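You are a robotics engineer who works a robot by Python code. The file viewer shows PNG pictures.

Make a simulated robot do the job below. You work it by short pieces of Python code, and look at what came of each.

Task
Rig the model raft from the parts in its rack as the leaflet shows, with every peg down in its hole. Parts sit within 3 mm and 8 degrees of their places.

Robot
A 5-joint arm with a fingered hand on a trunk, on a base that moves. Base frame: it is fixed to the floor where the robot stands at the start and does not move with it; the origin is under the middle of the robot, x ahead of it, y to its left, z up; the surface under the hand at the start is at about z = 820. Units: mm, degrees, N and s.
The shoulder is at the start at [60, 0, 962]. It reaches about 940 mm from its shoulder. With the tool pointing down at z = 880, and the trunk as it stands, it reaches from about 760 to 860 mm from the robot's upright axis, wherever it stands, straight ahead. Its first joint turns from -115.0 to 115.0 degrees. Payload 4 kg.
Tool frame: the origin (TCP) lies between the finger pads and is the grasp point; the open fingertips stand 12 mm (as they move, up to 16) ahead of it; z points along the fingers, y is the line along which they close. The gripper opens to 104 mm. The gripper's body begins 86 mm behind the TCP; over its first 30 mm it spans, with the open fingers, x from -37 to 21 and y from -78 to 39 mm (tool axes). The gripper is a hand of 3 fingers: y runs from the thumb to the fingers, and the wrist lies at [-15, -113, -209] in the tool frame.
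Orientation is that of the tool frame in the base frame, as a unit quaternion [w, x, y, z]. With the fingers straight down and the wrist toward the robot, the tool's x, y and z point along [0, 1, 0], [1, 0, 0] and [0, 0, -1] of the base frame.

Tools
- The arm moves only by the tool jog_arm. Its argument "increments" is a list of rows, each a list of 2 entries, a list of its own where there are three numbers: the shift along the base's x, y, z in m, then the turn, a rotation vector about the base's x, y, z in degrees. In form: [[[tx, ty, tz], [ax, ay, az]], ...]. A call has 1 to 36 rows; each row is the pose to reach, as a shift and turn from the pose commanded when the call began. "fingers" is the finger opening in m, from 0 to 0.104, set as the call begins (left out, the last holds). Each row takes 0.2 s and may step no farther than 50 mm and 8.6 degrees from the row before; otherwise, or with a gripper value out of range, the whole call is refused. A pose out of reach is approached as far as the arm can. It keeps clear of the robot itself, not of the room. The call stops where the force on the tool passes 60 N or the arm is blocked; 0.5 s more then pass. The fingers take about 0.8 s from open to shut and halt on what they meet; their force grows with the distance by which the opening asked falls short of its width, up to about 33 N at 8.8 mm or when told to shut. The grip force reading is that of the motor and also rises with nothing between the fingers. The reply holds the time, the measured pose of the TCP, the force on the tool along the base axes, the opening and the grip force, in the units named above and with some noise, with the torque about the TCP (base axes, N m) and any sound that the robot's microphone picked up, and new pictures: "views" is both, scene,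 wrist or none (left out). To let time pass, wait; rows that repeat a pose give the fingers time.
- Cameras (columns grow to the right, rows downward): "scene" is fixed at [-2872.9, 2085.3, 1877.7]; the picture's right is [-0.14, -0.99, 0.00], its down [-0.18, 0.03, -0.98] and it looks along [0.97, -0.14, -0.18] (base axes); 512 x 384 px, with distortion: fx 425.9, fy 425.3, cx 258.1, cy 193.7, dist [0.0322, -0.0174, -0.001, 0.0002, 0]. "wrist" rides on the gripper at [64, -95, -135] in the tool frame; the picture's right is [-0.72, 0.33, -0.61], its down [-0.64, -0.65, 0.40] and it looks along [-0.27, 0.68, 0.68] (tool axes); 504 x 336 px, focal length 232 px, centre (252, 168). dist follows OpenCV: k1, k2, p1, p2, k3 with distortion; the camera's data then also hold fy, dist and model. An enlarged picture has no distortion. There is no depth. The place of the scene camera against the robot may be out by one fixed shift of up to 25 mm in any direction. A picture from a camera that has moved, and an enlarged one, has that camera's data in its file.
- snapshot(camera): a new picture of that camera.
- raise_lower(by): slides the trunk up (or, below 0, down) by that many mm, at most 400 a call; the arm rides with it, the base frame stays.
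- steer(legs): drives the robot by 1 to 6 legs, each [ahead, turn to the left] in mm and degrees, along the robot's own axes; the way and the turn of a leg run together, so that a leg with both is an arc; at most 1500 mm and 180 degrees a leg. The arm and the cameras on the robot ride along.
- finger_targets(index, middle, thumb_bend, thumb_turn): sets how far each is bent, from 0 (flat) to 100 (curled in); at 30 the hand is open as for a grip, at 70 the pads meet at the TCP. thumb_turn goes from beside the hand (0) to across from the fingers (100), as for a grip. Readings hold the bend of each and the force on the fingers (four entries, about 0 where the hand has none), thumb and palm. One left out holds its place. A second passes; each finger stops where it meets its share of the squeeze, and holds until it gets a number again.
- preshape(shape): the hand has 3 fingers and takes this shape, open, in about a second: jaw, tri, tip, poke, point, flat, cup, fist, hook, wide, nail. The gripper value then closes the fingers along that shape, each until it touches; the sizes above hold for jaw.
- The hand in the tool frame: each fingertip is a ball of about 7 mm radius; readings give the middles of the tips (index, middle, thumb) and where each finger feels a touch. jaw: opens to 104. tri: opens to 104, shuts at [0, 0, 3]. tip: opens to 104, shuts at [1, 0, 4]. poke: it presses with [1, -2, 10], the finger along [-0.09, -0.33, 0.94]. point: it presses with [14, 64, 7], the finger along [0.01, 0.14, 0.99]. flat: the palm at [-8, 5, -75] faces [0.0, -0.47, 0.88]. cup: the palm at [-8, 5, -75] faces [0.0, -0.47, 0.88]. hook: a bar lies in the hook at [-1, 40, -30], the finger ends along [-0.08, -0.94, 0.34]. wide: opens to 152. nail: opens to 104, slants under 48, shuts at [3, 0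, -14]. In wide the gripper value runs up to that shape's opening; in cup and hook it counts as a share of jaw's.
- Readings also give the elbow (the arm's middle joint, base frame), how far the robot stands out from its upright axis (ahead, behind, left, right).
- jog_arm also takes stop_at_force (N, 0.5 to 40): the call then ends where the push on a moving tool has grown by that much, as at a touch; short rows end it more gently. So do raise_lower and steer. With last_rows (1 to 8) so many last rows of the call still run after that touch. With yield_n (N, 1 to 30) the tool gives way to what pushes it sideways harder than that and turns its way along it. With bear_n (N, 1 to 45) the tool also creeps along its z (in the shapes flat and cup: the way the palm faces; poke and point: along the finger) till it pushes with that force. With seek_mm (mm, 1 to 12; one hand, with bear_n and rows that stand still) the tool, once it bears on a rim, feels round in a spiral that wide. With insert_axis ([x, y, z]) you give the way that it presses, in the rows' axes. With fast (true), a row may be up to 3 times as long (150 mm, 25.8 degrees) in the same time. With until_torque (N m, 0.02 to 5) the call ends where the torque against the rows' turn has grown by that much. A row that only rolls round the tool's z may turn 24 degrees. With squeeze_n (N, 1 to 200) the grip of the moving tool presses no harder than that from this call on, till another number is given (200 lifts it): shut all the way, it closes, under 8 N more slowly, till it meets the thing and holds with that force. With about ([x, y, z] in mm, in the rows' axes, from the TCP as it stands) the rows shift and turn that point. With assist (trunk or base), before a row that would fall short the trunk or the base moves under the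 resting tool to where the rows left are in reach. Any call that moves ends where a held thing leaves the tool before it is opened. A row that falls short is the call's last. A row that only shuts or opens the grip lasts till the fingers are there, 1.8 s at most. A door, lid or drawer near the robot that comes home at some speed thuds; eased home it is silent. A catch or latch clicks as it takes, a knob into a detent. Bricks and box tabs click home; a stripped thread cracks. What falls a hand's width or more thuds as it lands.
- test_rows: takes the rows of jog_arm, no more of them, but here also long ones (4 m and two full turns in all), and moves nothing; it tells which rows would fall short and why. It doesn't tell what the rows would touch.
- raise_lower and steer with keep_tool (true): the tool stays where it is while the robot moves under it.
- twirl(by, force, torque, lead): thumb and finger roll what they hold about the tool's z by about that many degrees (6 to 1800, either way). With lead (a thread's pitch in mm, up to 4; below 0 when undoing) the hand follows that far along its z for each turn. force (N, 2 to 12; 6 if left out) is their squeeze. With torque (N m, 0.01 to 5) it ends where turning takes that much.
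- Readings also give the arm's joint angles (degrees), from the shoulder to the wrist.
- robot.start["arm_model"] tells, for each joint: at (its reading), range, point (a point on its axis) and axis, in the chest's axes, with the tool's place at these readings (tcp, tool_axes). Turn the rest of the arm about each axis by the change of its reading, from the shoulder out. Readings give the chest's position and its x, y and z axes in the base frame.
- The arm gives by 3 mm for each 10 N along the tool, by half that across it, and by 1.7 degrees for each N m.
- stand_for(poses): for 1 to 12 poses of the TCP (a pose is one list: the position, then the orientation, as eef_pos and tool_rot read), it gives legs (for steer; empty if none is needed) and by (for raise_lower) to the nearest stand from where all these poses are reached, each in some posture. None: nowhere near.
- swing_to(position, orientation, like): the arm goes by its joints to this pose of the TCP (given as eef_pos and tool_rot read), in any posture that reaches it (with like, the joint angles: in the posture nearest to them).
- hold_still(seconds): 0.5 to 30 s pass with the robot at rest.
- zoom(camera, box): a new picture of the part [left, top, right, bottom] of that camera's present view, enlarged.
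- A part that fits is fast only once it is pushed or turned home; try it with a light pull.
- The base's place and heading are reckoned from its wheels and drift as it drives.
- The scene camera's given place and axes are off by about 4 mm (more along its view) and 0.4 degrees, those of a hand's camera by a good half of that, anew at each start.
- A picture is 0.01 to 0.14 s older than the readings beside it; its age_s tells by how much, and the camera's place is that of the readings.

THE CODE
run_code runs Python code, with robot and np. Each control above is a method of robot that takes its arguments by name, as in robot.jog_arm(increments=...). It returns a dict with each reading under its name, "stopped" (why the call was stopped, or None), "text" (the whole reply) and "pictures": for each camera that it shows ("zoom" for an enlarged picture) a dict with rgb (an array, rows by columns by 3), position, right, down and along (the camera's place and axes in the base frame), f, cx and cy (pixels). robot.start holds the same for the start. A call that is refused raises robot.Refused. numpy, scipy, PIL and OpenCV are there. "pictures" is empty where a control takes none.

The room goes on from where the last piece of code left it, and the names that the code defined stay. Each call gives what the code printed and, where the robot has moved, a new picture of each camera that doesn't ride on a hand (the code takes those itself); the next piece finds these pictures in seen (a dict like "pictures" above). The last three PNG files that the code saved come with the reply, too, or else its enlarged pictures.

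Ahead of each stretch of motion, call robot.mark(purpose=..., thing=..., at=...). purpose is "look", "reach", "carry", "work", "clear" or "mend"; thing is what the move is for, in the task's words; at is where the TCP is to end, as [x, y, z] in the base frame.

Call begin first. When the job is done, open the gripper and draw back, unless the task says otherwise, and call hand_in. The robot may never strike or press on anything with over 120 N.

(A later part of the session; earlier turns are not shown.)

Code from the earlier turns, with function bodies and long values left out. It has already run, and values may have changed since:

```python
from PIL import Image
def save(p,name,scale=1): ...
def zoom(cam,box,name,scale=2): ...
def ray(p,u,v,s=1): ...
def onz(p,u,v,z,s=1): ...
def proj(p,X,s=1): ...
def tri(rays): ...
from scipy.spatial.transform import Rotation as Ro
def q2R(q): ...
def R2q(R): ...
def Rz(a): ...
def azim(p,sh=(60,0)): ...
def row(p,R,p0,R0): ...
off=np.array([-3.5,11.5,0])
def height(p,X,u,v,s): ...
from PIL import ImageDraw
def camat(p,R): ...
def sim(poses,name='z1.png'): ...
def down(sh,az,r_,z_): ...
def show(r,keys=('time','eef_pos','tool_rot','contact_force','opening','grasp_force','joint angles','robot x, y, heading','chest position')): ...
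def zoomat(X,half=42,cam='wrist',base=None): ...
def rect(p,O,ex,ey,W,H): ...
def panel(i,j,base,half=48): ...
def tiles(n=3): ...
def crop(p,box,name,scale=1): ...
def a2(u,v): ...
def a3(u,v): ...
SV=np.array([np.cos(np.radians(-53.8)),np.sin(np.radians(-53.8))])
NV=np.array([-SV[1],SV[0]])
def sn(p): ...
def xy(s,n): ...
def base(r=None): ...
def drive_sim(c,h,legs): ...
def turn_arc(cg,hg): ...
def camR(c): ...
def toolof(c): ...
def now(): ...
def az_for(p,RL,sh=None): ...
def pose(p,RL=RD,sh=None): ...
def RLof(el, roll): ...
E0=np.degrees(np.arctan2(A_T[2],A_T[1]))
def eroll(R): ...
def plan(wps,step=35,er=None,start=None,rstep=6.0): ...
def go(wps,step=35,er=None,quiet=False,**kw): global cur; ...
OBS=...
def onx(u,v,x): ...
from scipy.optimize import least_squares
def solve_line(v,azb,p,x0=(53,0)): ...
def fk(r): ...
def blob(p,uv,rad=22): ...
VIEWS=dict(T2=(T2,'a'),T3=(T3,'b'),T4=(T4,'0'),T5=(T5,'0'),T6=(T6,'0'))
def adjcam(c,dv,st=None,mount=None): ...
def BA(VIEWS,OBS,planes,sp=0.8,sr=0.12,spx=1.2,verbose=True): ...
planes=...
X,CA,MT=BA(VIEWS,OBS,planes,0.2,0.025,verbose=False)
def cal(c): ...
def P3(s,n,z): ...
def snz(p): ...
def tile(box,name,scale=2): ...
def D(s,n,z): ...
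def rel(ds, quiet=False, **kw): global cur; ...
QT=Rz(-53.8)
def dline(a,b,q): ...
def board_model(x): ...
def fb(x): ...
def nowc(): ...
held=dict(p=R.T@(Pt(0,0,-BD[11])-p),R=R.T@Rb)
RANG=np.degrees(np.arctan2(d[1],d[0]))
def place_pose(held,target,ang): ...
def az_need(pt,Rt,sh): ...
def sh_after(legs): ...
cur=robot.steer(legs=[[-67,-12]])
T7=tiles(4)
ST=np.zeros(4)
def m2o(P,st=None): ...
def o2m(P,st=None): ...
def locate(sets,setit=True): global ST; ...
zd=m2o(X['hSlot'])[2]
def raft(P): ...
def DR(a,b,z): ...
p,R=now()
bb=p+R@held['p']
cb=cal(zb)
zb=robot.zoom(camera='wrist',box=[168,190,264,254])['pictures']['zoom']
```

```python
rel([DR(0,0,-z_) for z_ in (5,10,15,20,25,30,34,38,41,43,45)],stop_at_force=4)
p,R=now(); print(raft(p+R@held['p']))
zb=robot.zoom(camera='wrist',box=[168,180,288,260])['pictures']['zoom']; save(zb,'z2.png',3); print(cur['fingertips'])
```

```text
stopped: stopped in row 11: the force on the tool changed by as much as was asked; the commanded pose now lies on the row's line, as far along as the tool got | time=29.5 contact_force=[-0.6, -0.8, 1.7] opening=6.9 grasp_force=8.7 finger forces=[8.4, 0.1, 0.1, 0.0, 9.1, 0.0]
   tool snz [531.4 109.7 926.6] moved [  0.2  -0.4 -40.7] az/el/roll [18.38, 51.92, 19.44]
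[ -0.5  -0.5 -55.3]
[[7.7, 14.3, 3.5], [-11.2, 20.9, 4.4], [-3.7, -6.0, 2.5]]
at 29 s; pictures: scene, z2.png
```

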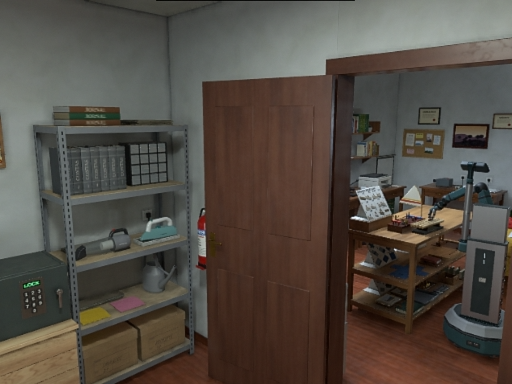

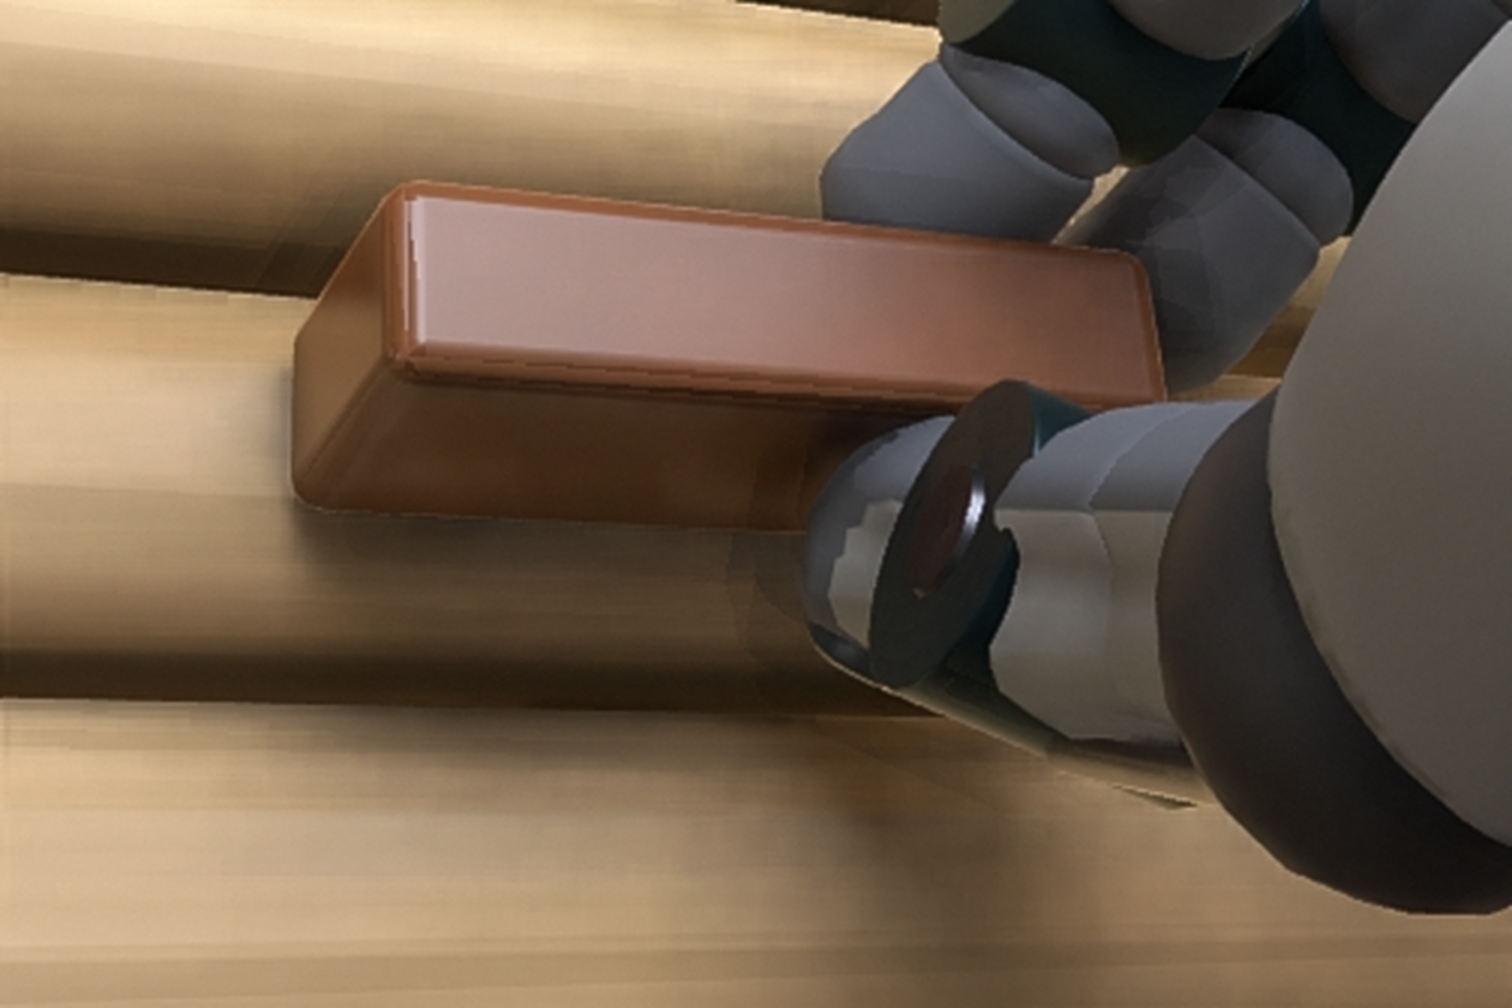

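```python
def release(op,ds,wait=2):
    p,R=now(); robot.mark(purpose='clear',thing=THING,at=[float(x) for x in p+ds[-1]])
    return rel([np.zeros(3)]*wait+list(ds),fingers=op)
THING='centreboard'
release(0.054,[D(0,0,6),D(0,0,20),D(-3,3,36)])
def grip_pose(axis_xy_z,yoff=0.7,xoff=-2.0,er=None):
    RL=RLof(*(er or (E0,0))); P=np.array(axis_xy_z,float); t=np.array([xoff,yoff,3.7]); p=P.copy()
    for _ in range(3): p=P-pose(p,RL)@t
    return p
ZRK=886.8
def dia(c,a,b,z_,sc=1): return np.linalg.norm(onz(c,*a,z_,sc)-onz(c,*b,z_,sc))
print('hole dia',dia(cal(T7),a3(283,431),a3(329,430),910),dia(cal(T7),a3(305,415),a3(306,447),910), 'sq',dia(cal(T7),a3(454,646),a3(498,646),910),dia(cal(T7),a3(454,646),a3(447,683),910))
print('basket',dia(CA['T6'],(343,830),(549,830),905),dia(CA['T6'],(383,789),(526,789),926))
THING='basket'
pg=grip_pose(m2o(np.r_[X['basketTop'][:2],ZRK+17]))
robot.mark(purpose='reach',thing=THING,at=[float(x) for x in pg])
go([P3(440,190,978),pg+D(0,0,52)],er=(E0,0))
T8=tiles(4); crop(T8,(0,300,1400,1344),'z1.png')
```

```text
stopped: None | time=31.8 contact_force=[0.1, 0.0, 0.3] opening=53.8 grasp_force=0.0 finger forces=[0.0, 0.0, 0.1, 0.1, 0.1, 0.1]
   tool snz [530.  113.3 961. ] moved [-1.4  3.6 34.5] az/el/roll [18.86, 51.87, 19.45]
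hole dia 8.335608620800361 8.241923707331463 sq 8.429244783192974 7.87567083044615
basket 37.35325692367961 24.003748259574888
stopped: None | time=34.2 eef_pos=[731.9, 187.8, 958.4] contact_force=[-0.1, 0.1, 0.0] opening=53.8 grasp_force=0.1 finger forces=[0.1, 0.1, 0.1, 0.0, 0.0, 0.0]
   tool [732.1 187.5 960.2] err [-0.1  0.8  0.6] az/el/roll [37.34, 53.17, 0.24] rows 10
at 34 s; pictures: scene, z1.png
```

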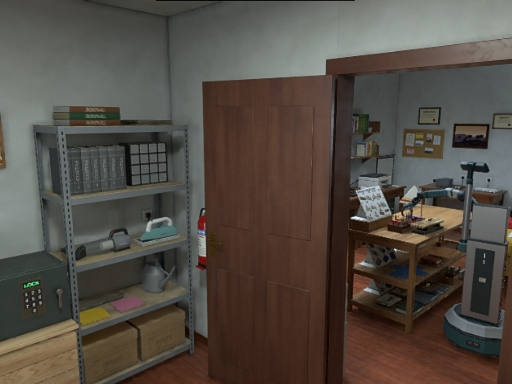

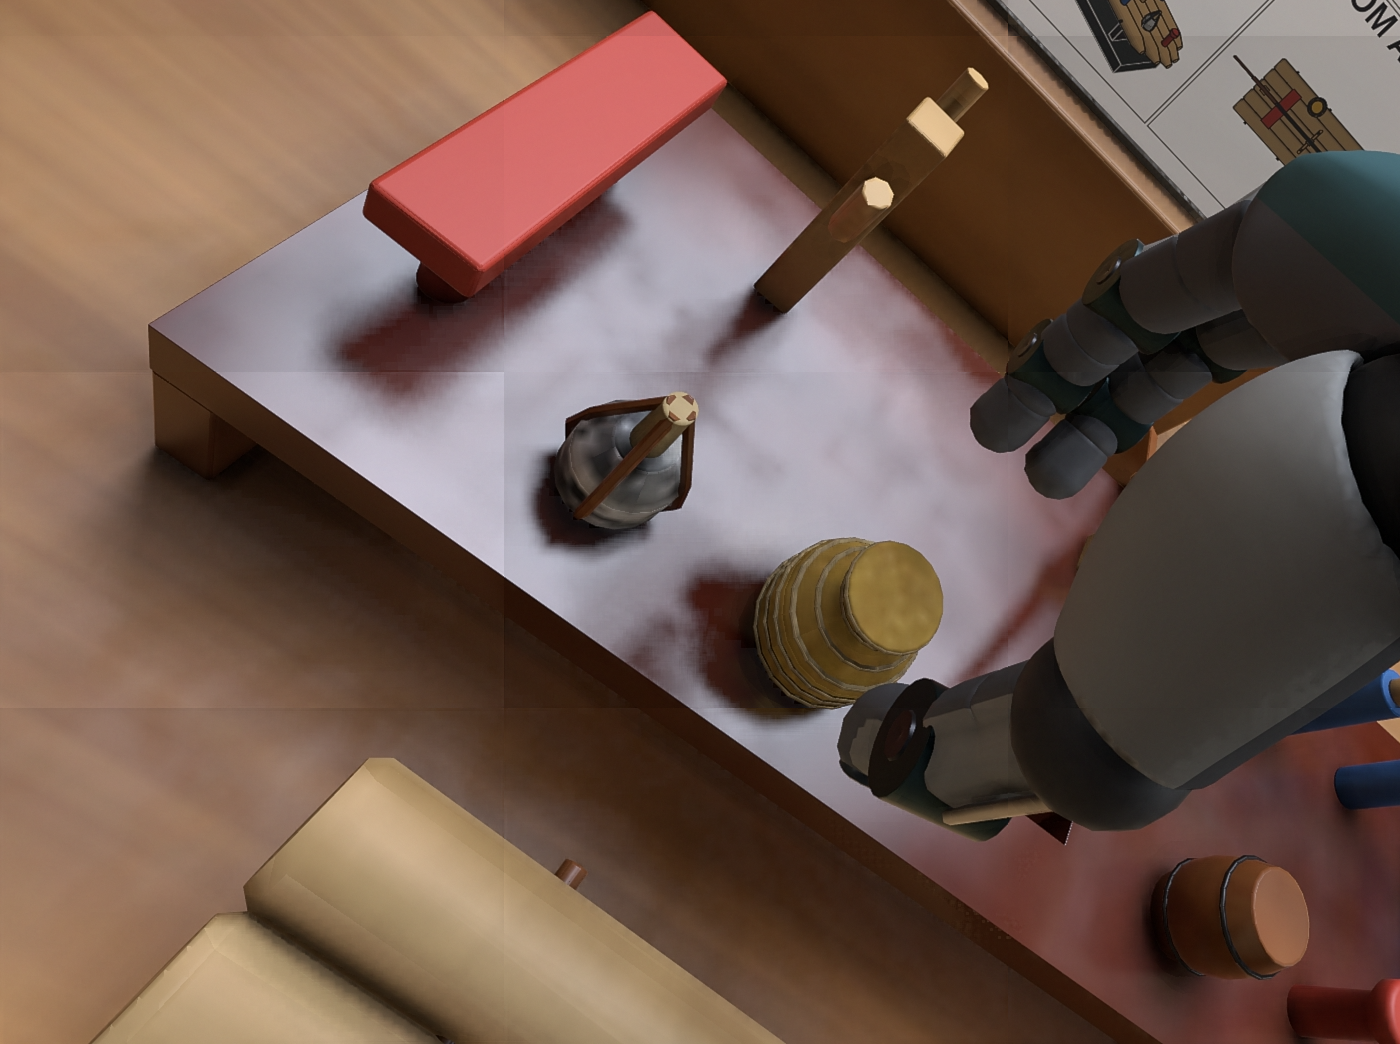

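```python
OBS['T8']={k:a3(*v) for k,v in dict(basketTop=(894,597.5),anchorTop=(680.5,409),barrelTop=(1281,916),crossTop=(936,126),crossF=(978,80),crossN=(877,193),crossB=(786,313),bench1=(653,11),bench2=(726,82),bench3=(482,270),bench4=(370,185),rackNL=(149,326)).items()}
VIEWS.update(T7=(T7,'c'),T8=(T8,'c'))
X,CA,MT=BA(VIEWS,OBS,planes,0.6,0.06)
for k in X: print(k,snz(X[k]),end='; ')
d=X['hMast']-X['hOar']; RANG=np.degrees(np.arctan2(d[1],d[0])); print(RANG)
locate([(T8,OBS['T8'],1)])
```

```text
cost 52.38238285599189 mount [-0.4, 0.52, -0.21, 0.14, 0.07, -0.2] planes [909.9 907.4 887.2 908.4 926.6] {'a': [0.27, -6.05, -0.29], 'b': [-1.16, -2.67, -0.09], 'c': [-0.39, 1.5, 0.16]}
T2 [0.0, -0.02, 0.21, 0.01, -0.03, -0.0] rms 0.63 {}
T3 [-0.0, -0.01, -0.07, 0.01, 0.01, -0.0] rms 0.72 {'barrelTop': [3.4, -0.5]}
T4 [-0.13, -0.22, -0.4, -0.01, 0.06, 0.07] rms 0.77 {'barrelTop': [1.1, -3.9]}
T5 [-0.14, 0.0, 0.65, -0.05, 0.0, -0.01] rms 0.77 {'blueC2': [1.4, 3.3]}
T6 [0.29, 0.24, 0.05, 0.04, -0.02, -0.04] rms 0.63 {}
T7 [0.01, 0.35, -0.3, -0.01, -0.03, 0.01] rms 0.55 {}
T8 [-0.01, -0.34, -0.05, -0.01, -0.0, -0.01] rms 0.44 {}
anchorTop [293.1 261.1 930.6]; barrelTop [486.9 261.  921.7]; basketTop [352.5 260.9 925.8]; bd1 [399.9 265.7 908.4]; bd2 [445.8 265.7 908.4]; bd3 [446.4 256.3 908.4]; bd4 [400.  255.8 908.4]; bench1 [227.3 342.3 926.6]; bench2 [249.8 342.1 926.7]; bench3 [250.  260.  926.6]; bench4 [227.2 259.4 926.6]; blueC1 [614.5 232.3 907.5]; blueC2 [588.6 231.6 907.4]; blueC3 [615.1 367.5 907.4]; blueC4 [590.1 366.5 907.4]; blueF [602.6 351.7 907.4]; blueM [602.5 300.  907.4]; blueN [602.2 248.2 907.4]; bollardTop [541.4 260.3 921.3]; boom [ 656.3  500.4 1011.7]; boxB [457.9 451.2 826.4]; crossB [298.7 331.2 887.2]; crossF [293.4 363.  965.1]; crossN [293.  307.9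 964.7]; crossTop [293.1 335.7 966.4]; hAnchor [631.3  83.  909.9]; hBarrel [473.7  66.4 910. ]; hBasket [410.3 173.9 909.9]; hBenchA [361.  151.  909.9]; hBenchB [357.6  99.4 909.9]; hBollard [672.4 106.5 909.9]; hCross [448.9 119.7 909.9]; hMast [577.9 112.  909.9]; hOar [309.5 128.3 909.9]; hPostA [581.3 163.9 909.9]; hPostB [575.1  60.3 909.9]; hSlot [517.8 115.6 910. ]; oarHandle [422.5 284.5 948.2]; oarNeck [422.2 371.6 897.4]; oarTip [422.8 426.3 874.5]; postATop [507.  335.4 951.5]; postBTop [551.7 335.5 951.1]; rackFL [214.  370.6 887.2]; rackFR [680.8 369.3 887.2]; rackNL [213.8 231.5 887.2]; rackNR [680.1 230.6 887.2]; slot1 [498.6 119.4 910. ]; slot2 [538.9 117.1 909.9]; slot3 [538.9 112.  909.9]; slot4 [498.1 114.3 909.9]; -57.268428210031026
stand [0.45, -1.1, -0.14, 0.05] {'basketTop': [0.5, -0.3], 'anchorTop': [-0.3, -0.1], 'barrelTop': [-0.5, 0.3], 'crossTop': [-0.0, 0.0], 'crossF': [0.1, -1.0], 'crossN': [-0.2, -0.2], 'crossB': [-0.2, 0.4], 'bench1': [-0.3, 1.1], 'bench2': [0.7, -0.6], 'bench3': [-0.1, 0.3], 'bench4': [0.2, -0.2], 'rackNL': [0.1, 0.3]}
at 34 s; pictures: none, as the robot has not moved
```

```python
ZRK=887.2
def to(target,fr=(0.15,0.45,0.75,0.93,1.0),**kw):
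    p,R=now(); d=np.array(target)-p
    return rel([np.r_[d[:2]*min(1,f*2.2),d[2]*f] for f in fr],**kw)
def close(sq=14,n=1):
    global cur
    rel([np.zeros(3)]*n,fingers=0.0,squeeze_n=sq); print('   tips',cur['fingertips'],cur['bend'],cur.get('touch'))
def near(name,scale=3,box=(180,170,300,250)):
    zp=robot.zoom(camera='wrist',box=list(box))['pictures']['zoom']; save(zp,name,scale); return zp
pg=grip_pose(m2o(np.r_[X['basketTop'][:2],ZRK+16.5]))
to(pg)
za=near('z1.png',2.5)
close(14)
zb=near('z2.png',2.5)
```

```text
stopped: None | time=35.7 contact_force=[0.3, -0.1, 0.3] opening=53.8 grasp_force=0.0 finger forces=[0.1, 0.0, 0.0, 0.0, 0.1, 0.0]
   tool snz [350.3 257.9 907.9] moved [ -1.4  -1.6 -52.3] az/el/roll [37.23, 53.14, 0.15]
stopped: None | time=37.3 contact_force=[1.0, 0.8, 0.3] mean force=[0.38, 0.15, 0.09] opening=29.8 grasp_force=10.4 finger forces=[4.7, 3.7, 0.0, 0.0, 7.5, 0.0]
   tool snz [350.2 258.3 907.7] moved [-0.1  0.4 -0.2] az/el/roll [37.24, 53.14, 0.16]
   tips [[5.7, 21.0, 4.6], [-11.7, 21.9, 4.6], [0.3, -23.7, 2.5]] [60.0, 58.0, 58.0, 100.0] [[4.4, 16.8, 3.6], [-9.7, 17.6, 4.7], [-1.3, -18.2, 1.9]]
at 37 s; pictures: scene, z1.png, z2.png
```

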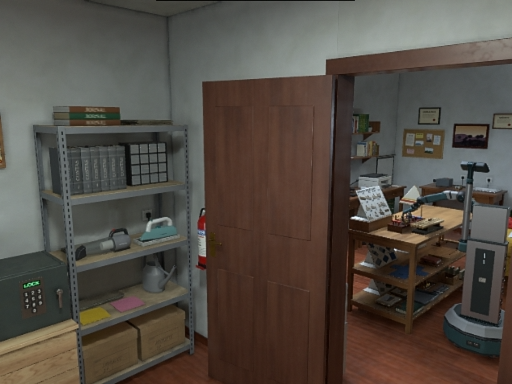

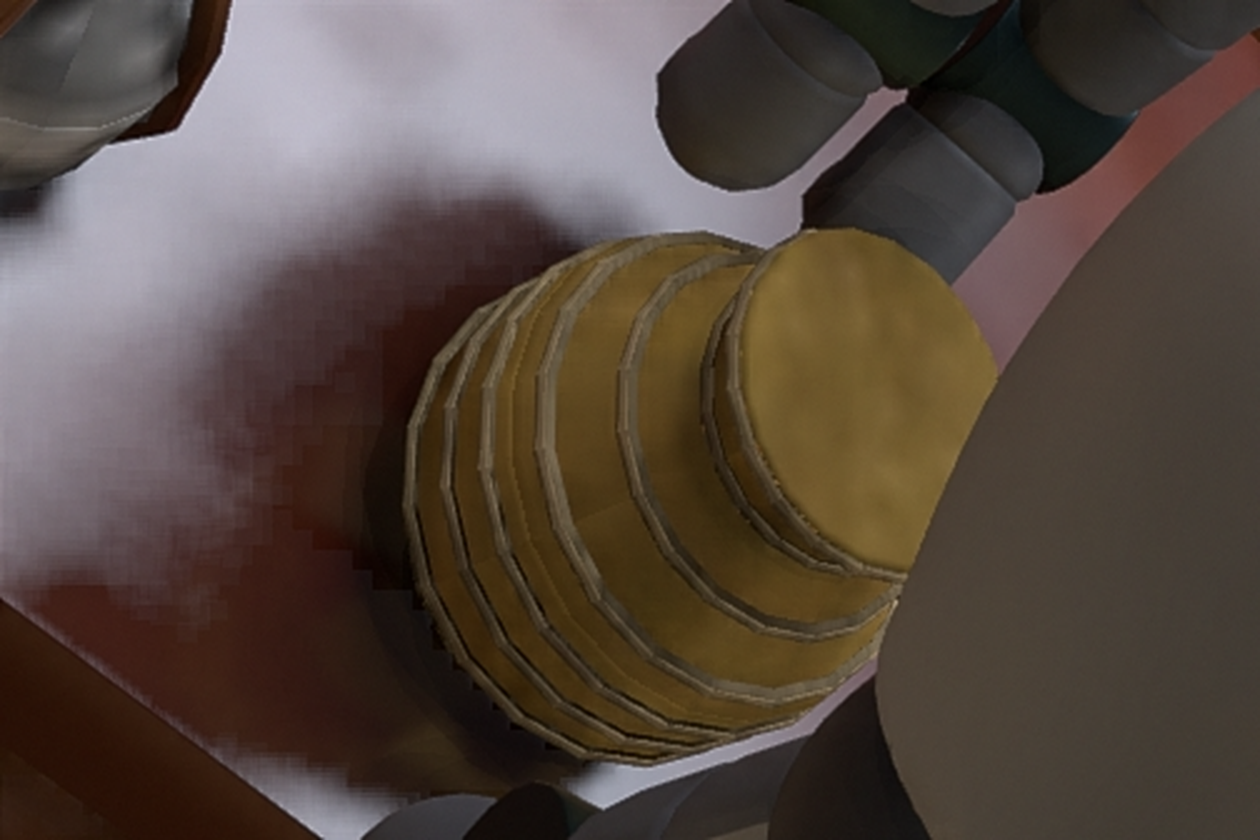

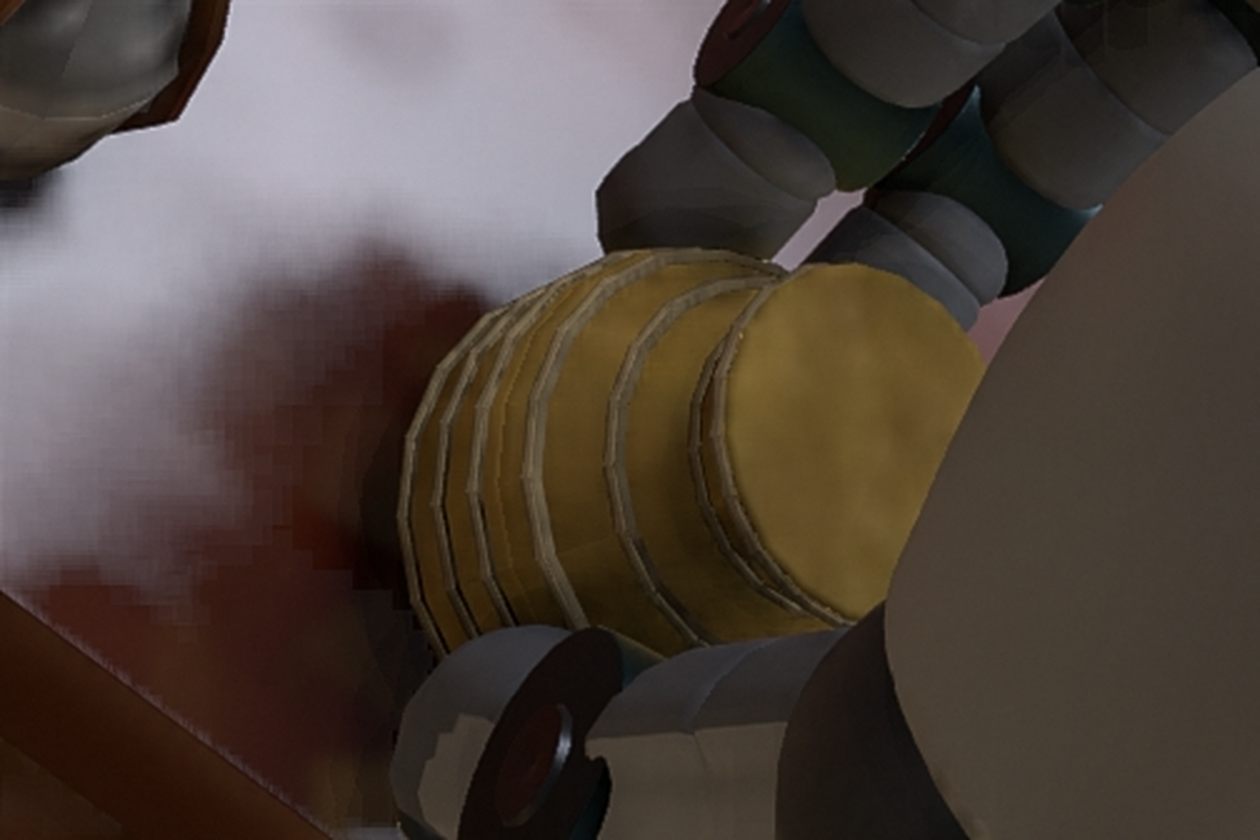

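```python
pG,RG=now()
held=dict(p=RG.T@(m2o(np.r_[X['basketTop'][:2],ZRK])-pG),R=RG.T)   # foot of the part in the tool frame
def over(hole,h,er=None):
    RL=RLof(*(er or eroll(now()[1])[1:])); P=m2o(X[hole])+np.array([0,0,h]); p=P.copy()
    for _ in range(3): p=P-pose(p,RL)@held['p']
    return p
pt=over('hBasket',30,(E0,0))
robot.mark(purpose='carry',thing=THING,at=[float(x) for x in pt-np.array([0,0,30])])
def path(wps,step=25,**kw):
    p,R=now(); rows=plan(wps,step,er=eroll(R)[1:]); return rel([np.array(r_[0])*1000 for r_ in rows],**kw)
path([pG+D(0,0,12),pG+D(0,0,28),pG+D(8,-14,52),pt],step=18)
print(cur['fingertips'])
zc=near('z1.png',2.5,(150,160,300,260))
def scene_at(P,name,half=14,scale=2.5):
    zp=zoomat(np.array(P)-off,half,'scene',base=seen['scene']); save(zp,name,scale); return zp
zs=scene_at(m2o(X['hBasket'])+np.array([0,0,20]),'z2.png')
```

```text
stopped: None | time=40.1 contact_force=[-0.2, -0.5, 0.4] opening=30.3 grasp_force=9.9 finger forces=[5.0, 4.0, 0.1, 0.1, 8.6, 0.0]
   tool snz [409.7 171.5 960.1] moved [ 59.5 -86.8  52.5] az/el/roll [31.92, 52.92, 0.02]
[[6.1, 19.7, 4.3], [-11.7, 21.9, 4.6], [0.1, -24.5, 2.4]]
at 40 s; pictures: scene, z1.png, z2.png
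```

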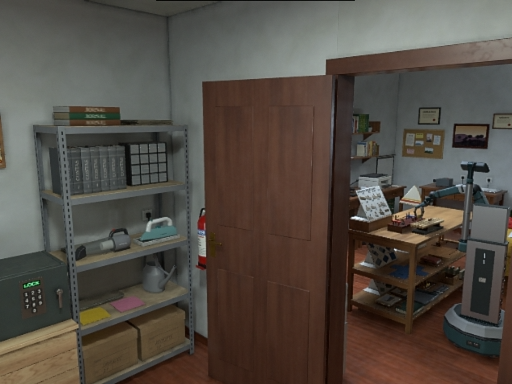

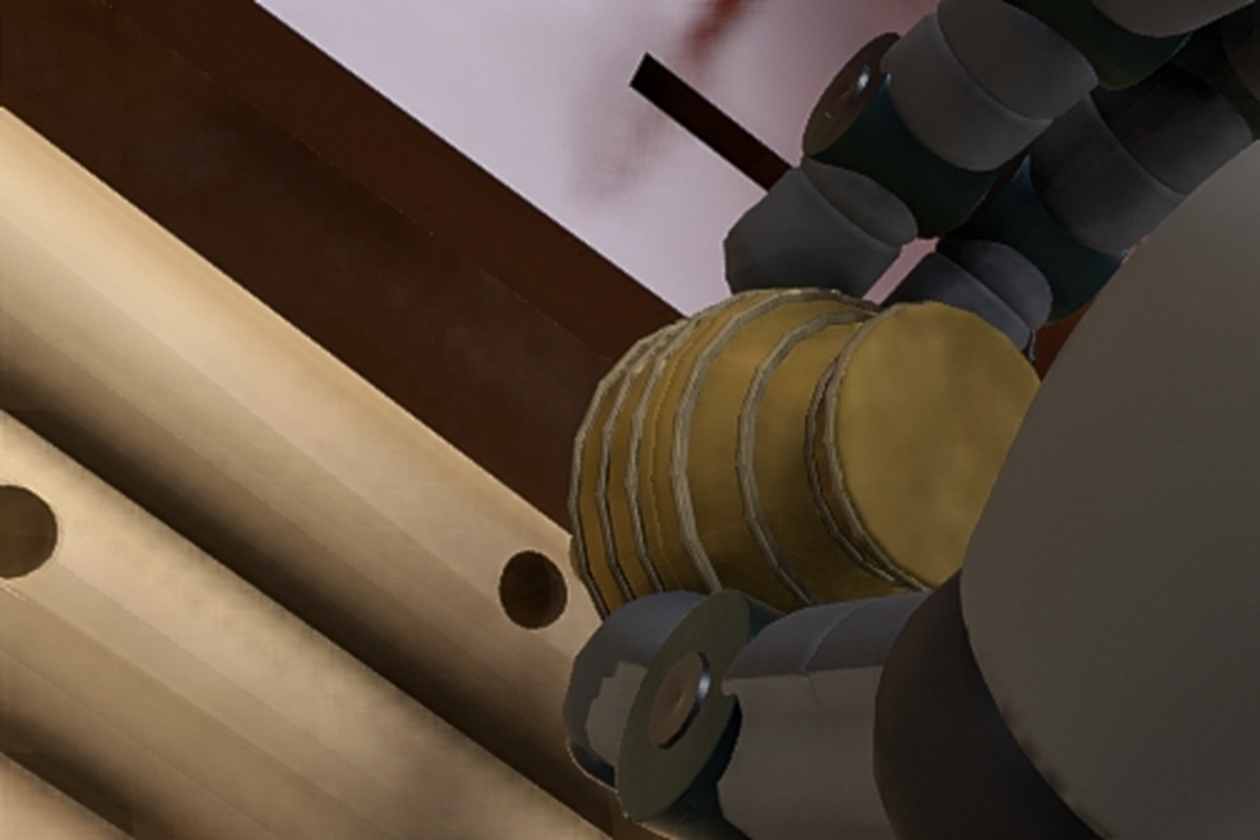

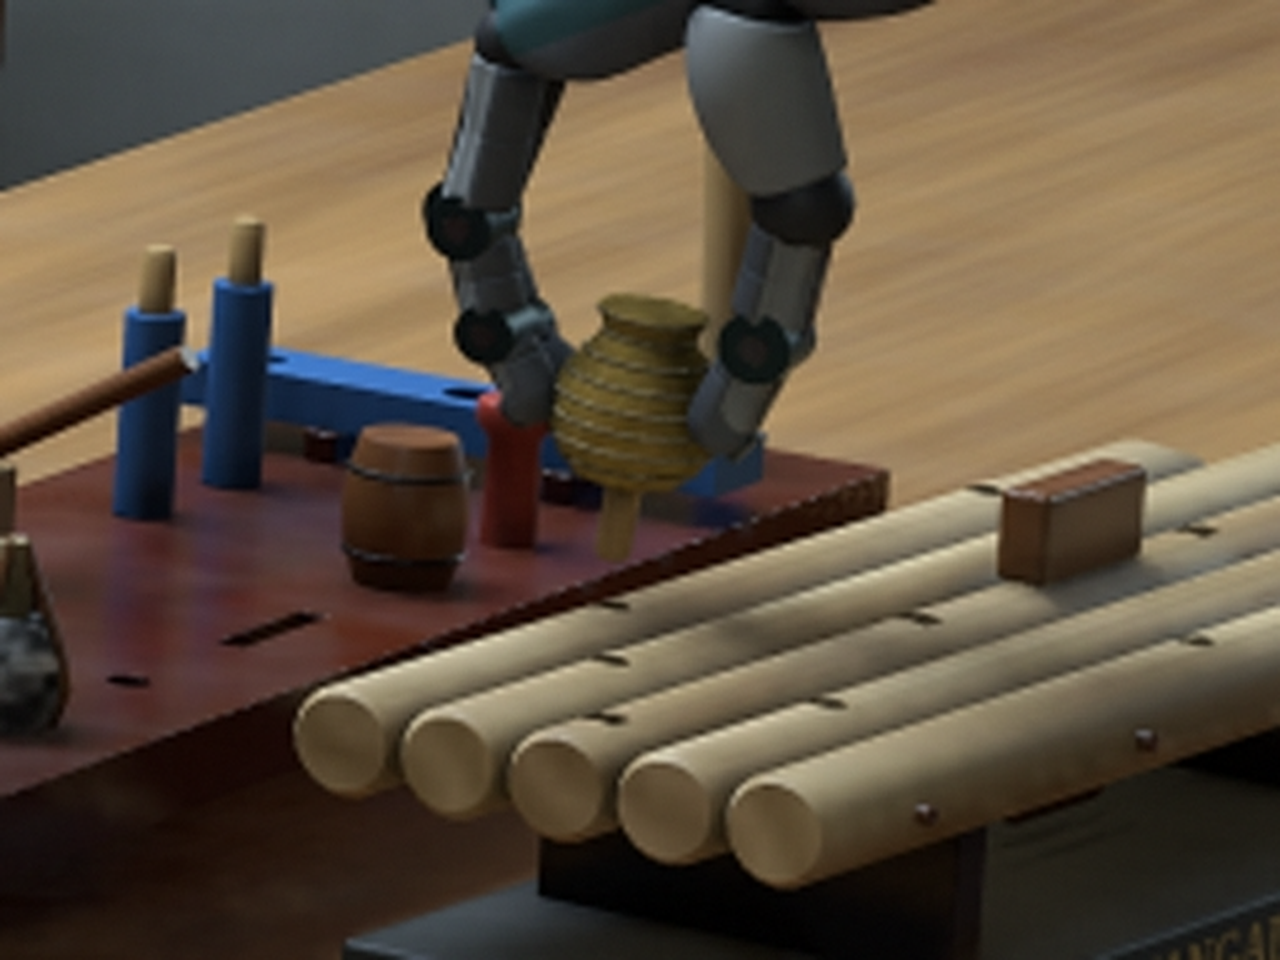

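```python
from scipy.ndimage import gaussian_filter, map_coordinates
def camtool(c):
    # the calibrated camera, expressed in the tool frame
    p,R=toolof(c); cc=cal(c); d=dict(c); d.update(position=R.T@(cc['position']-p),right=R.T@cc['right'],down=R.T@cc['down'],along=R.T@cc['along']); return d
def revolve(prof,nz=90,na=260,cap=True):
    zs_,rs=np.array(prof,float).T; z_=np.linspace(zs_[0],zs_[-1],nz); r_=np.interp(z_,zs_,rs); dr=np.gradient(r_,z_)
    a=np.linspace(0,2*np.pi,na,endpoint=False); P=np.stack([np.outer(r_,np.cos(a)),np.outer(r_,np.sin(a)),np.outer(z_,np.ones(na))],-1).reshape(-1,3)
    N=np.stack([np.outer(np.ones(nz),np.cos(a)),np.outer(np.ones(nz),np.sin(a)),np.outer(-dr,np.ones(na))],-1).reshape(-1,3)
    if cap:
        rr=np.linspace(rs[-1]*0.7,rs[-1],10); P=np.r_[P,np.stack([np.outer(rr,np.cos(a)),np.outer(rr,np.sin(a)),np.full((10,na),zs_[-1])],-1).reshape(-1,3)]; N=np.r_[N,np.tile([0,0,1.],(10*na,1))]
    return P,N/np.linalg.norm(N,axis=1)[:,None]
def track(ref,new,P,N,foot,Rp,maskf,zg,x0=None,name=None,minc=0.15):
    # foot,Rp: the part's pose in the tool frame in picture ref; gives its pose in picture new
    c0=camtool(ref); c1=camtool(new); W=foot+P@Rp.T; V=c0['position']-W; V/=np.linalg.norm(V,axis=1)[:,None]
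    ok=((N@Rp.T)*V).sum(1)>minc; uv=proj(c0,W)
    from scipy.ndimage import binary_erosion,binary_closing
    m0=binary_erosion(binary_closing(maskf(ref['rgb'].astype(float)),iterations=4),iterations=3); m1=binary_erosion(binary_closing(maskf(new['rgb'].astype(float)),iterations=4),iterations=5)
    samp=lambda im,uv,o=1:map_coordinates(im,[uv[:,1]-.5,uv[:,0]-.5],order=o,mode='constant')
    ok&=samp(m0.astype(float),uv)>0.5; G=np.array([0,0,zg])
    def posex(x):
        Q=Ro.from_rotvec(np.radians(x[3:])).as_matrix()@Rp; return foot+Rp@G+x[:3]-Q@G,Q
    x=np.zeros(6) if x0 is None else np.array(x0,float)
    for sg in (4,2.5,1.5,1):
        def hp(p_,m):
            g=np.log(p_['rgb'].astype(float)+12); g=g[...,2]*0.5+g[...,1]*0.5; m=m.astype(float)
            return gaussian_filter(g*m,sg)/(gaussian_filter(m,sg)+1e-3)-gaussian_filter(g*m,sg*4)/(gaussian_filter(m,sg*4)+1e-3)
        I0=hp(ref,m0);I1=hp(new,m1); f_,Q=posex(x); k=ok&(samp(m1.astype(float),proj(c1,f_+P@Q.T))>0.5); t0=samp(I0,uv[k]); t0=t0/t0.std()
        def f(x):
            f_,Q=posex(x); t=samp(I1,proj(c1,f_+P[k]@Q.T)); return np.r_[(t/t.std()-t0)/np.sqrt(k.sum())*30,x[2]/0.7]
        s=least_squares(f,x,diff_step=None,x_scale=[1,1,1,3,3,3],jac='3-point'); x=s.x
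    print('shift',np.round(x,2).tolist(),'misfit',round(float(np.sqrt(2*s.cost)/30),2),'n',k.sum())
    return posex(x)
prof_basket=[(0,11.5),(4,15.5),(10,18.2),(16,18.7),(22,17.3),(28,14),(33,10.7),(36,11),(38.6,12.2)]
def circ(c,foot,Q,r_,z_,sc): 
    a=np.linspace(0,2*np.pi,60); return proj(c,foot+np.c_[r_*np.cos(a),r_*np.sin(a),np.full(60,z_)]@Q.T,sc)
def overlay(c,foot,Q,rings,name,sc=2.5,extra=()):
    im=Image.fromarray(c['rgb']).resize((int(504*sc),int(336*sc)),Image.LANCZOS); d=ImageDraw.Draw(im); ct=camtool(c)
    for z_,r_ in rings: d.line([tuple(x) for x in circ(ct,foot,Q,r_,z_,sc)],fill='lime' if z_>=0 else 'red')
    im.save(name)
pa,Ra=toolof(za); foot0=Ra.T@(onz(cal(za),873,402,m2o(X['basketTop'])[2],2.5)-np.array([0,0,38.6])-pa); print(foot0,held['p'])
zc=robot.zoom(camera='wrist',box=[180,170,300,250])['pictures']['zoom']
yel=lambda g:(g[...,0]>g[...,2]*1.25)&(g[...,1]>g[...,0]*0.72)&(g[...,1]>g[...,2]*1.15)
Pm,Nm=revolve(prof_basket)
f1,Q1=track(za,zc,Pm,Nm,foot0,Ra.T,yel,16.5,x0=[0,-1.5,0,-4,0,0])
overlay(za,foot0,Ra.T,prof_basket+[(-16,3.7)],'z1.png'); overlay(zc,f1,Q1,prof_basket+[(-16,3.7)],'z2.png')
```

```text
[-2.9  0.2 20.6] [-3.8  2.6 20.4]
shift [-1.0, -2.18, 1.55, -2.19, 1.8, 2.17] misfit 0.98 n 7682
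at 40 s; pictures: z1.png, z2.png
```

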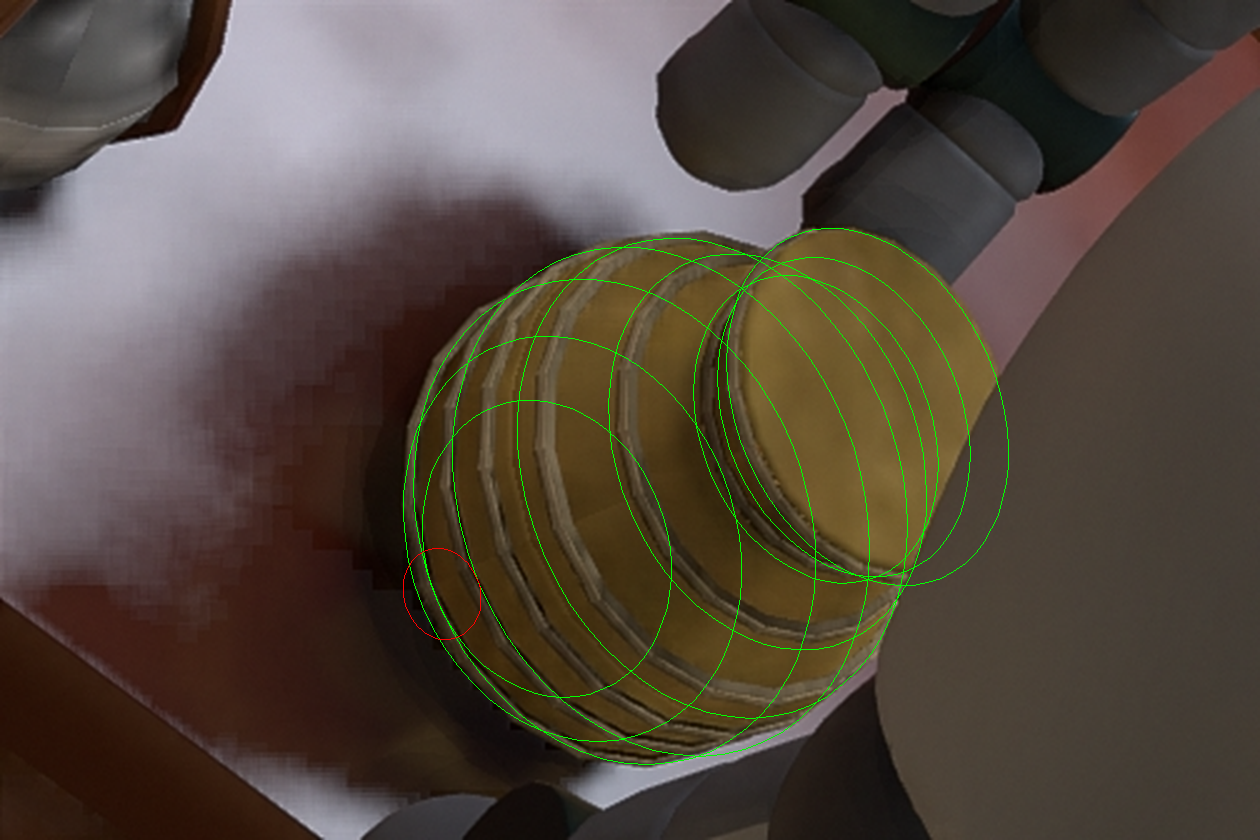

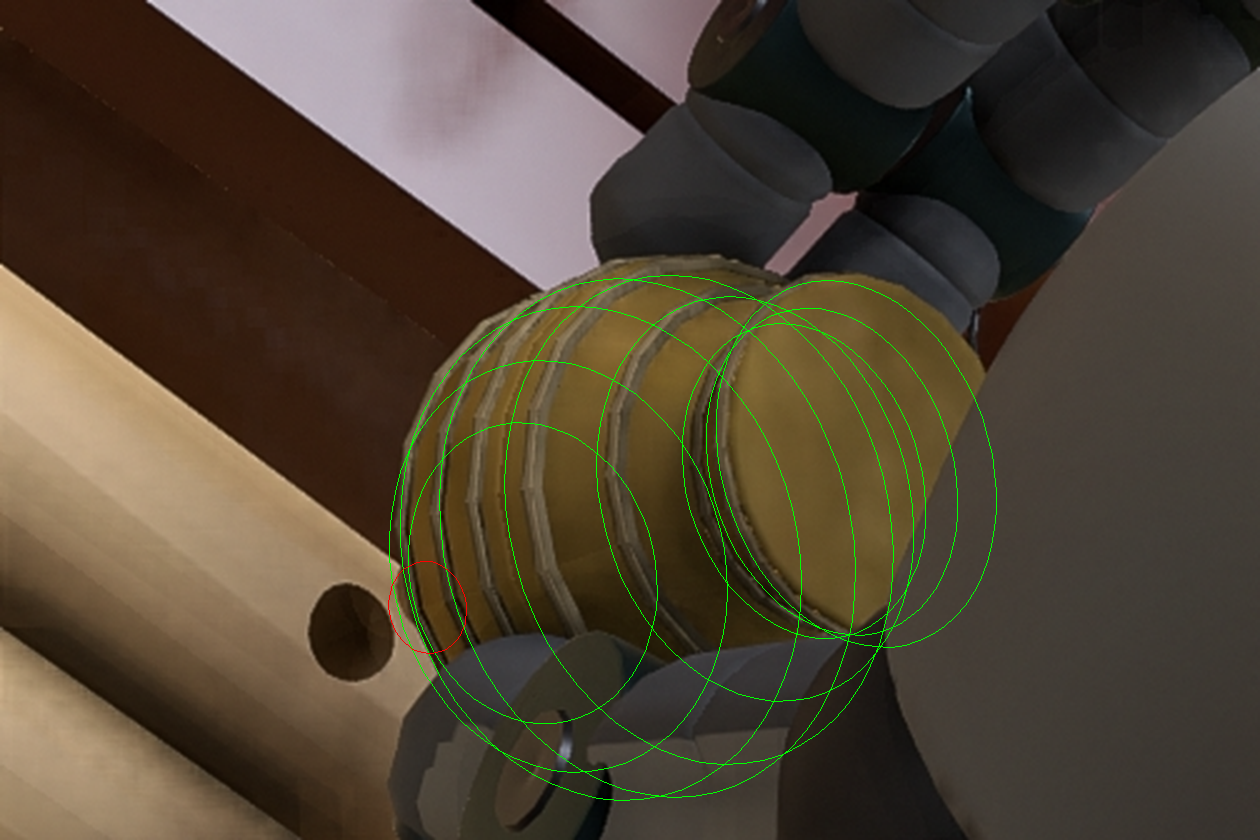

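```python
def hit(c,uv,sc,P,N,foot,Q):
    ct=camtool(c); W=foot+P@Q.T; V=ct['position']-W; ok=((N@Q.T)*V).sum(1)>0
    e=np.linalg.norm(proj(ct,W,sc)-uv,axis=1); k=np.where(ok&(e<max(e[ok].min()+2,4)))[0]; k=k[np.argmin(np.linalg.norm(V[k],axis=1))]
    o,d=ray(ct,*uv,sc); Wp=o+d*((W[k]-o)@d); return Q.T@(Wp-foot)
def pnp(ref,new,pairs,P,N,foot,Rp,zg,sc=2.5,sz=0.5):
    Pp=np.array([hit(ref,np.array(a),sc,P,N,foot,Rp) for a,b in pairs]); uv=np.array([b for a,b in pairs]); G=np.array([0,0,zg]); c1=camtool(new)
    def posex(x):
        Q=Ro.from_rotvec(np.radians(x[3:])).as_matrix()@Rp; return foot+Rp@G+x[:3]-Q@G,Q
    def f(x):
        f_,Q=posex(x); return np.r_[(proj(c1,f_+Pp@Q.T,sc)-uv).ravel()/2,x[2]/sz]
    s=least_squares(f,np.zeros(6),loss='soft_l1'); print('pnp',np.round(s.x,2).tolist(),np.round(s.fun*2).tolist()); return s.x,posex(s.x)
pairs=[((541,372),(539,412)),((541,448),(529,487)),((563,520),(546,567)),((623,370),(617,412)),((623,430),(612,471)),((487,385),(483,418)),((487,468),(473,497)),((445,484),(436,508)),((411,425),(408,445)),((408,498),(402,517)),((836,228),(829,273)),((690,232),(690,255))]
x0,(f1,Q1)=pnp(za,zc,pairs,Pm,Nm,foot0,Ra.T,16.5)
import inspect
def track2(ref,new,P,N,foot,Rp,maskf,zg,x0,sgs=(1.5,1.0),minc=0.15,sz=0.5):
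    from scipy.ndimage import binary_erosion,binary_closing
    c0=camtool(ref); c1=camtool(new); W=foot+P@Rp.T; V=c0['position']-W; V/=np.linalg.norm(V,axis=1)[:,None]
    ok=((N@Rp.T)*V).sum(1)>minc; uv=proj(c0,W); G=np.array([0,0,zg])
    samp=lambda im,uv,o=1:map_coordinates(im,[uv[:,1],uv[:,0]],order=o,mode='constant')
    m0=binary_erosion(binary_closing(maskf(ref['rgb'].astype(float)),iterations=5),iterations=3); m1=binary_erosion(binary_closing(maskf(new['rgb'].astype(float)),iterations=5),iterations=4)
    ok&=samp(m0.astype(float),uv)>0.5
    def posex(x):
        Q=Ro.from_rotvec(np.radians(x[3:])).as_matrix()@Rp; return foot+Rp@G+x[:3]-Q@G,Q
    x=np.array(x0,float)
    for sg in sgs:
        def hp(p_):
            g=np.log(p_['rgb'].astype(float)+12); g=g[...,2]*0.7+g[...,1]*0.3; return gaussian_filter(g,sg)-gaussian_filter(g,sg*3)
        I0=hp(ref);I1=hp(new); f_,Q=posex(x); k=ok&(samp(m1.astype(float),proj(c1,f_+P@Q.T))>0.5); t0=samp(I0,uv[k]); t0=t0/t0.std()
        def f(x):
            f_,Q=posex(x); t=samp(I1,proj(c1,f_+P[k]@Q.T)); return np.r_[(t/t.std()-t0)/np.sqrt(k.sum())*20,x[2]/sz]
        s=least_squares(f,x,x_scale=[1,1,1,3,3,3],jac='3-point'); x=s.x
    print('shift',np.round(x,2).tolist(),'misfit',round(float(np.sqrt(2*s.cost)/20),2),'n',k.sum())
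    return posex(x)
f2,Q2=track2(za,zc,Pm,Nm,foot0,Ra.T,yel,16.5,x0)
overlay(zc,f2,Q2,prof_basket+[(-16,3.7)],'z2.png')
p,R=toolof(zc); hole=onz(cal(zc),351.5,632,m2o(X['hBasket'])[2],2.5)
for f_,Q in ((f1,Q1),(f2,Q2)):
    tip=p+R@(f_+Q@np.array([0,0,-16])); print('tip-hole',snz(tip)-snz(hole),'axis',np.round(np.degrees(QT.T@R@Q[:,2]),1))
```

```text
pnp [-0.71, -1.31, 0.61, -5.12, 1.08, -0.97] [-6.0, -4.0, 1.0, -0.0, 3.0, -6.0, -4.0, 0.0, -1.0, 4.0, -3.0, -2.0, 4.0, 5.0, 0.0, 4.0, -1.0, -1.0, 0.0, 0.0, 4.0, -0.0, 2.0, 0.0, 2.0]
shift [-0.48, -1.87, -0.06, -5.03, 1.24, 0.45] misfit 0.9 n 8444
tip-hole [ 0.8  2.  13.1] axis [ 0.6 -5.4 57. ]
tip-hole [ 0.4  1.4 13.8] axis [ 0.7 -5.3 57. ]
at 40 s; pictures: z2.png
```

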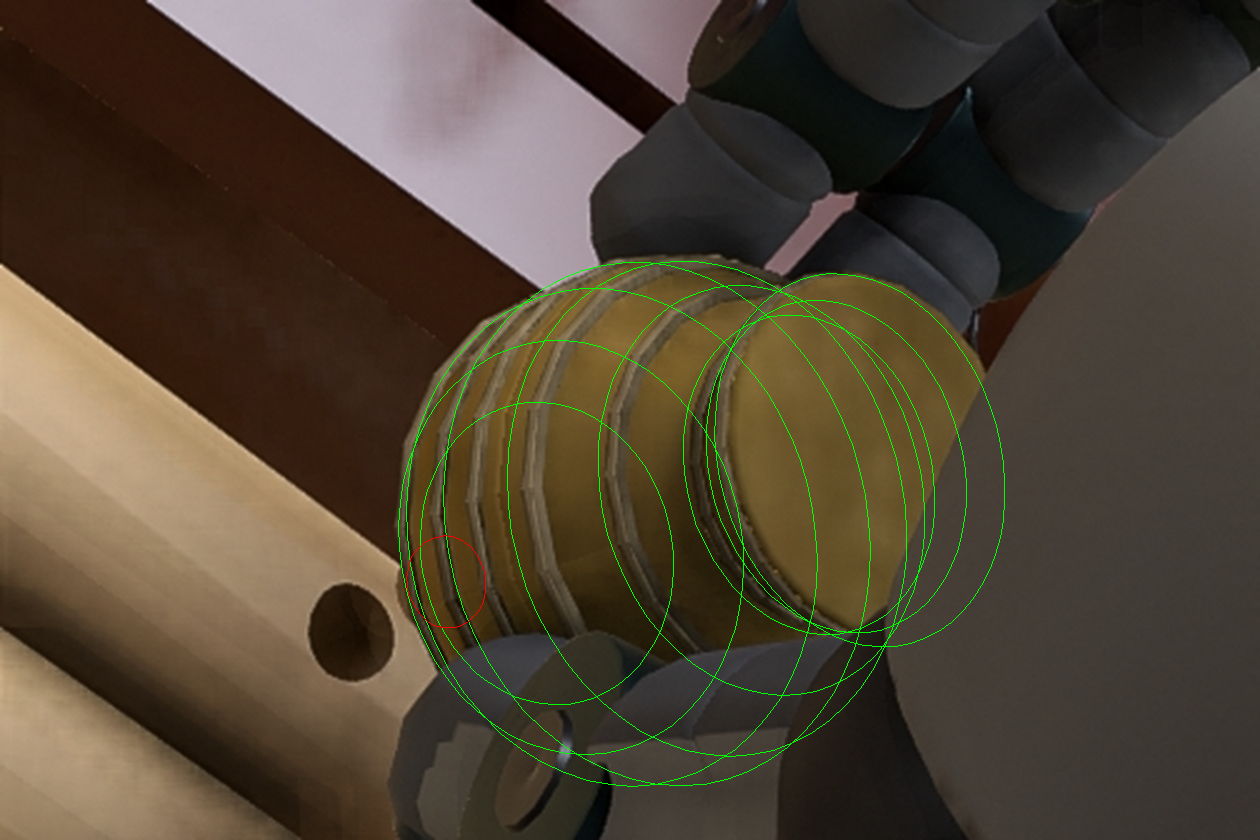

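```python
def scene_off(zs,uv_tip,uv_hole,H,sc=2.5):
    # sideways and upward offset of the tip from the hole as the scene camera sees it, and the sideways direction in (s,n)
    o,d0=ray(zs,*uv_hole,sc); o,d1=ray(zs,*uv_tip,sc); rng=np.linalg.norm((H-off-o)[:2])
    a=o+d0*rng/np.linalg.norm(d0[:2]); b=o+d1*rng/np.linalg.norm(d1[:2]); rt=np.array([d0[1],-d0[0],0]); rt/=np.linalg.norm(rt)
    return round(float((b-a)@rt),2),round(float((b-a)[2]),2),np.round([rt[:2]@SV,rt[:2]@NV],2).tolist()
print(scene_off(zs,(613,555),(612,605),hole))
held=dict(p=f2+Q2@np.array([0,0,-16.5]),ax=Q2[:,2])
def upright(target,ax=None,x0=None):
    ax=held['ax'] if ax is None else ax
    x0=x0 or eroll(now()[1])[1:]
    def pp(x):
        p=np.array(target,float)
        for _ in range(3): p=np.array(target)-pose(p,RLof(*x))@held['p']
        return p
    x=least_squares(lambda x:(pose(pp(x),RLof(*x))@ax)[:2]*57,x0).x
    return pp(x),tuple(x)
pt,er=upright(hole+np.array([0,0,4])); print(snz(pt),er)
go([pt],er=er,step=8)
zc=near('z1.png',2.5); zs=scene_at(hole+np.array([0,0,15]),'z2.png',10)
```

```text
(-0.55, 11.87, [0.42, -0.91])
[408.7 173.3 950.8] (np.float64(58.163713570065006), np.float64(-2.1407990083811934))
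stopped: None | time=41.1 eef_pos=[696.3, 93.1, 949.3] contact_force=[-0.5, 0.8, 0.5] opening=30.3 grasp_force=9.6 finger forces=[5.0, 4.2, 0.0, 0.0, 8.5, 0.0]
   tool [697.   92.3 950.8] err [0.8 1.7 0.1] az/el/roll [32.12, 58.31, -2.62] rows 3
at 41 s; pictures: scene, z1.png, z2.png
```

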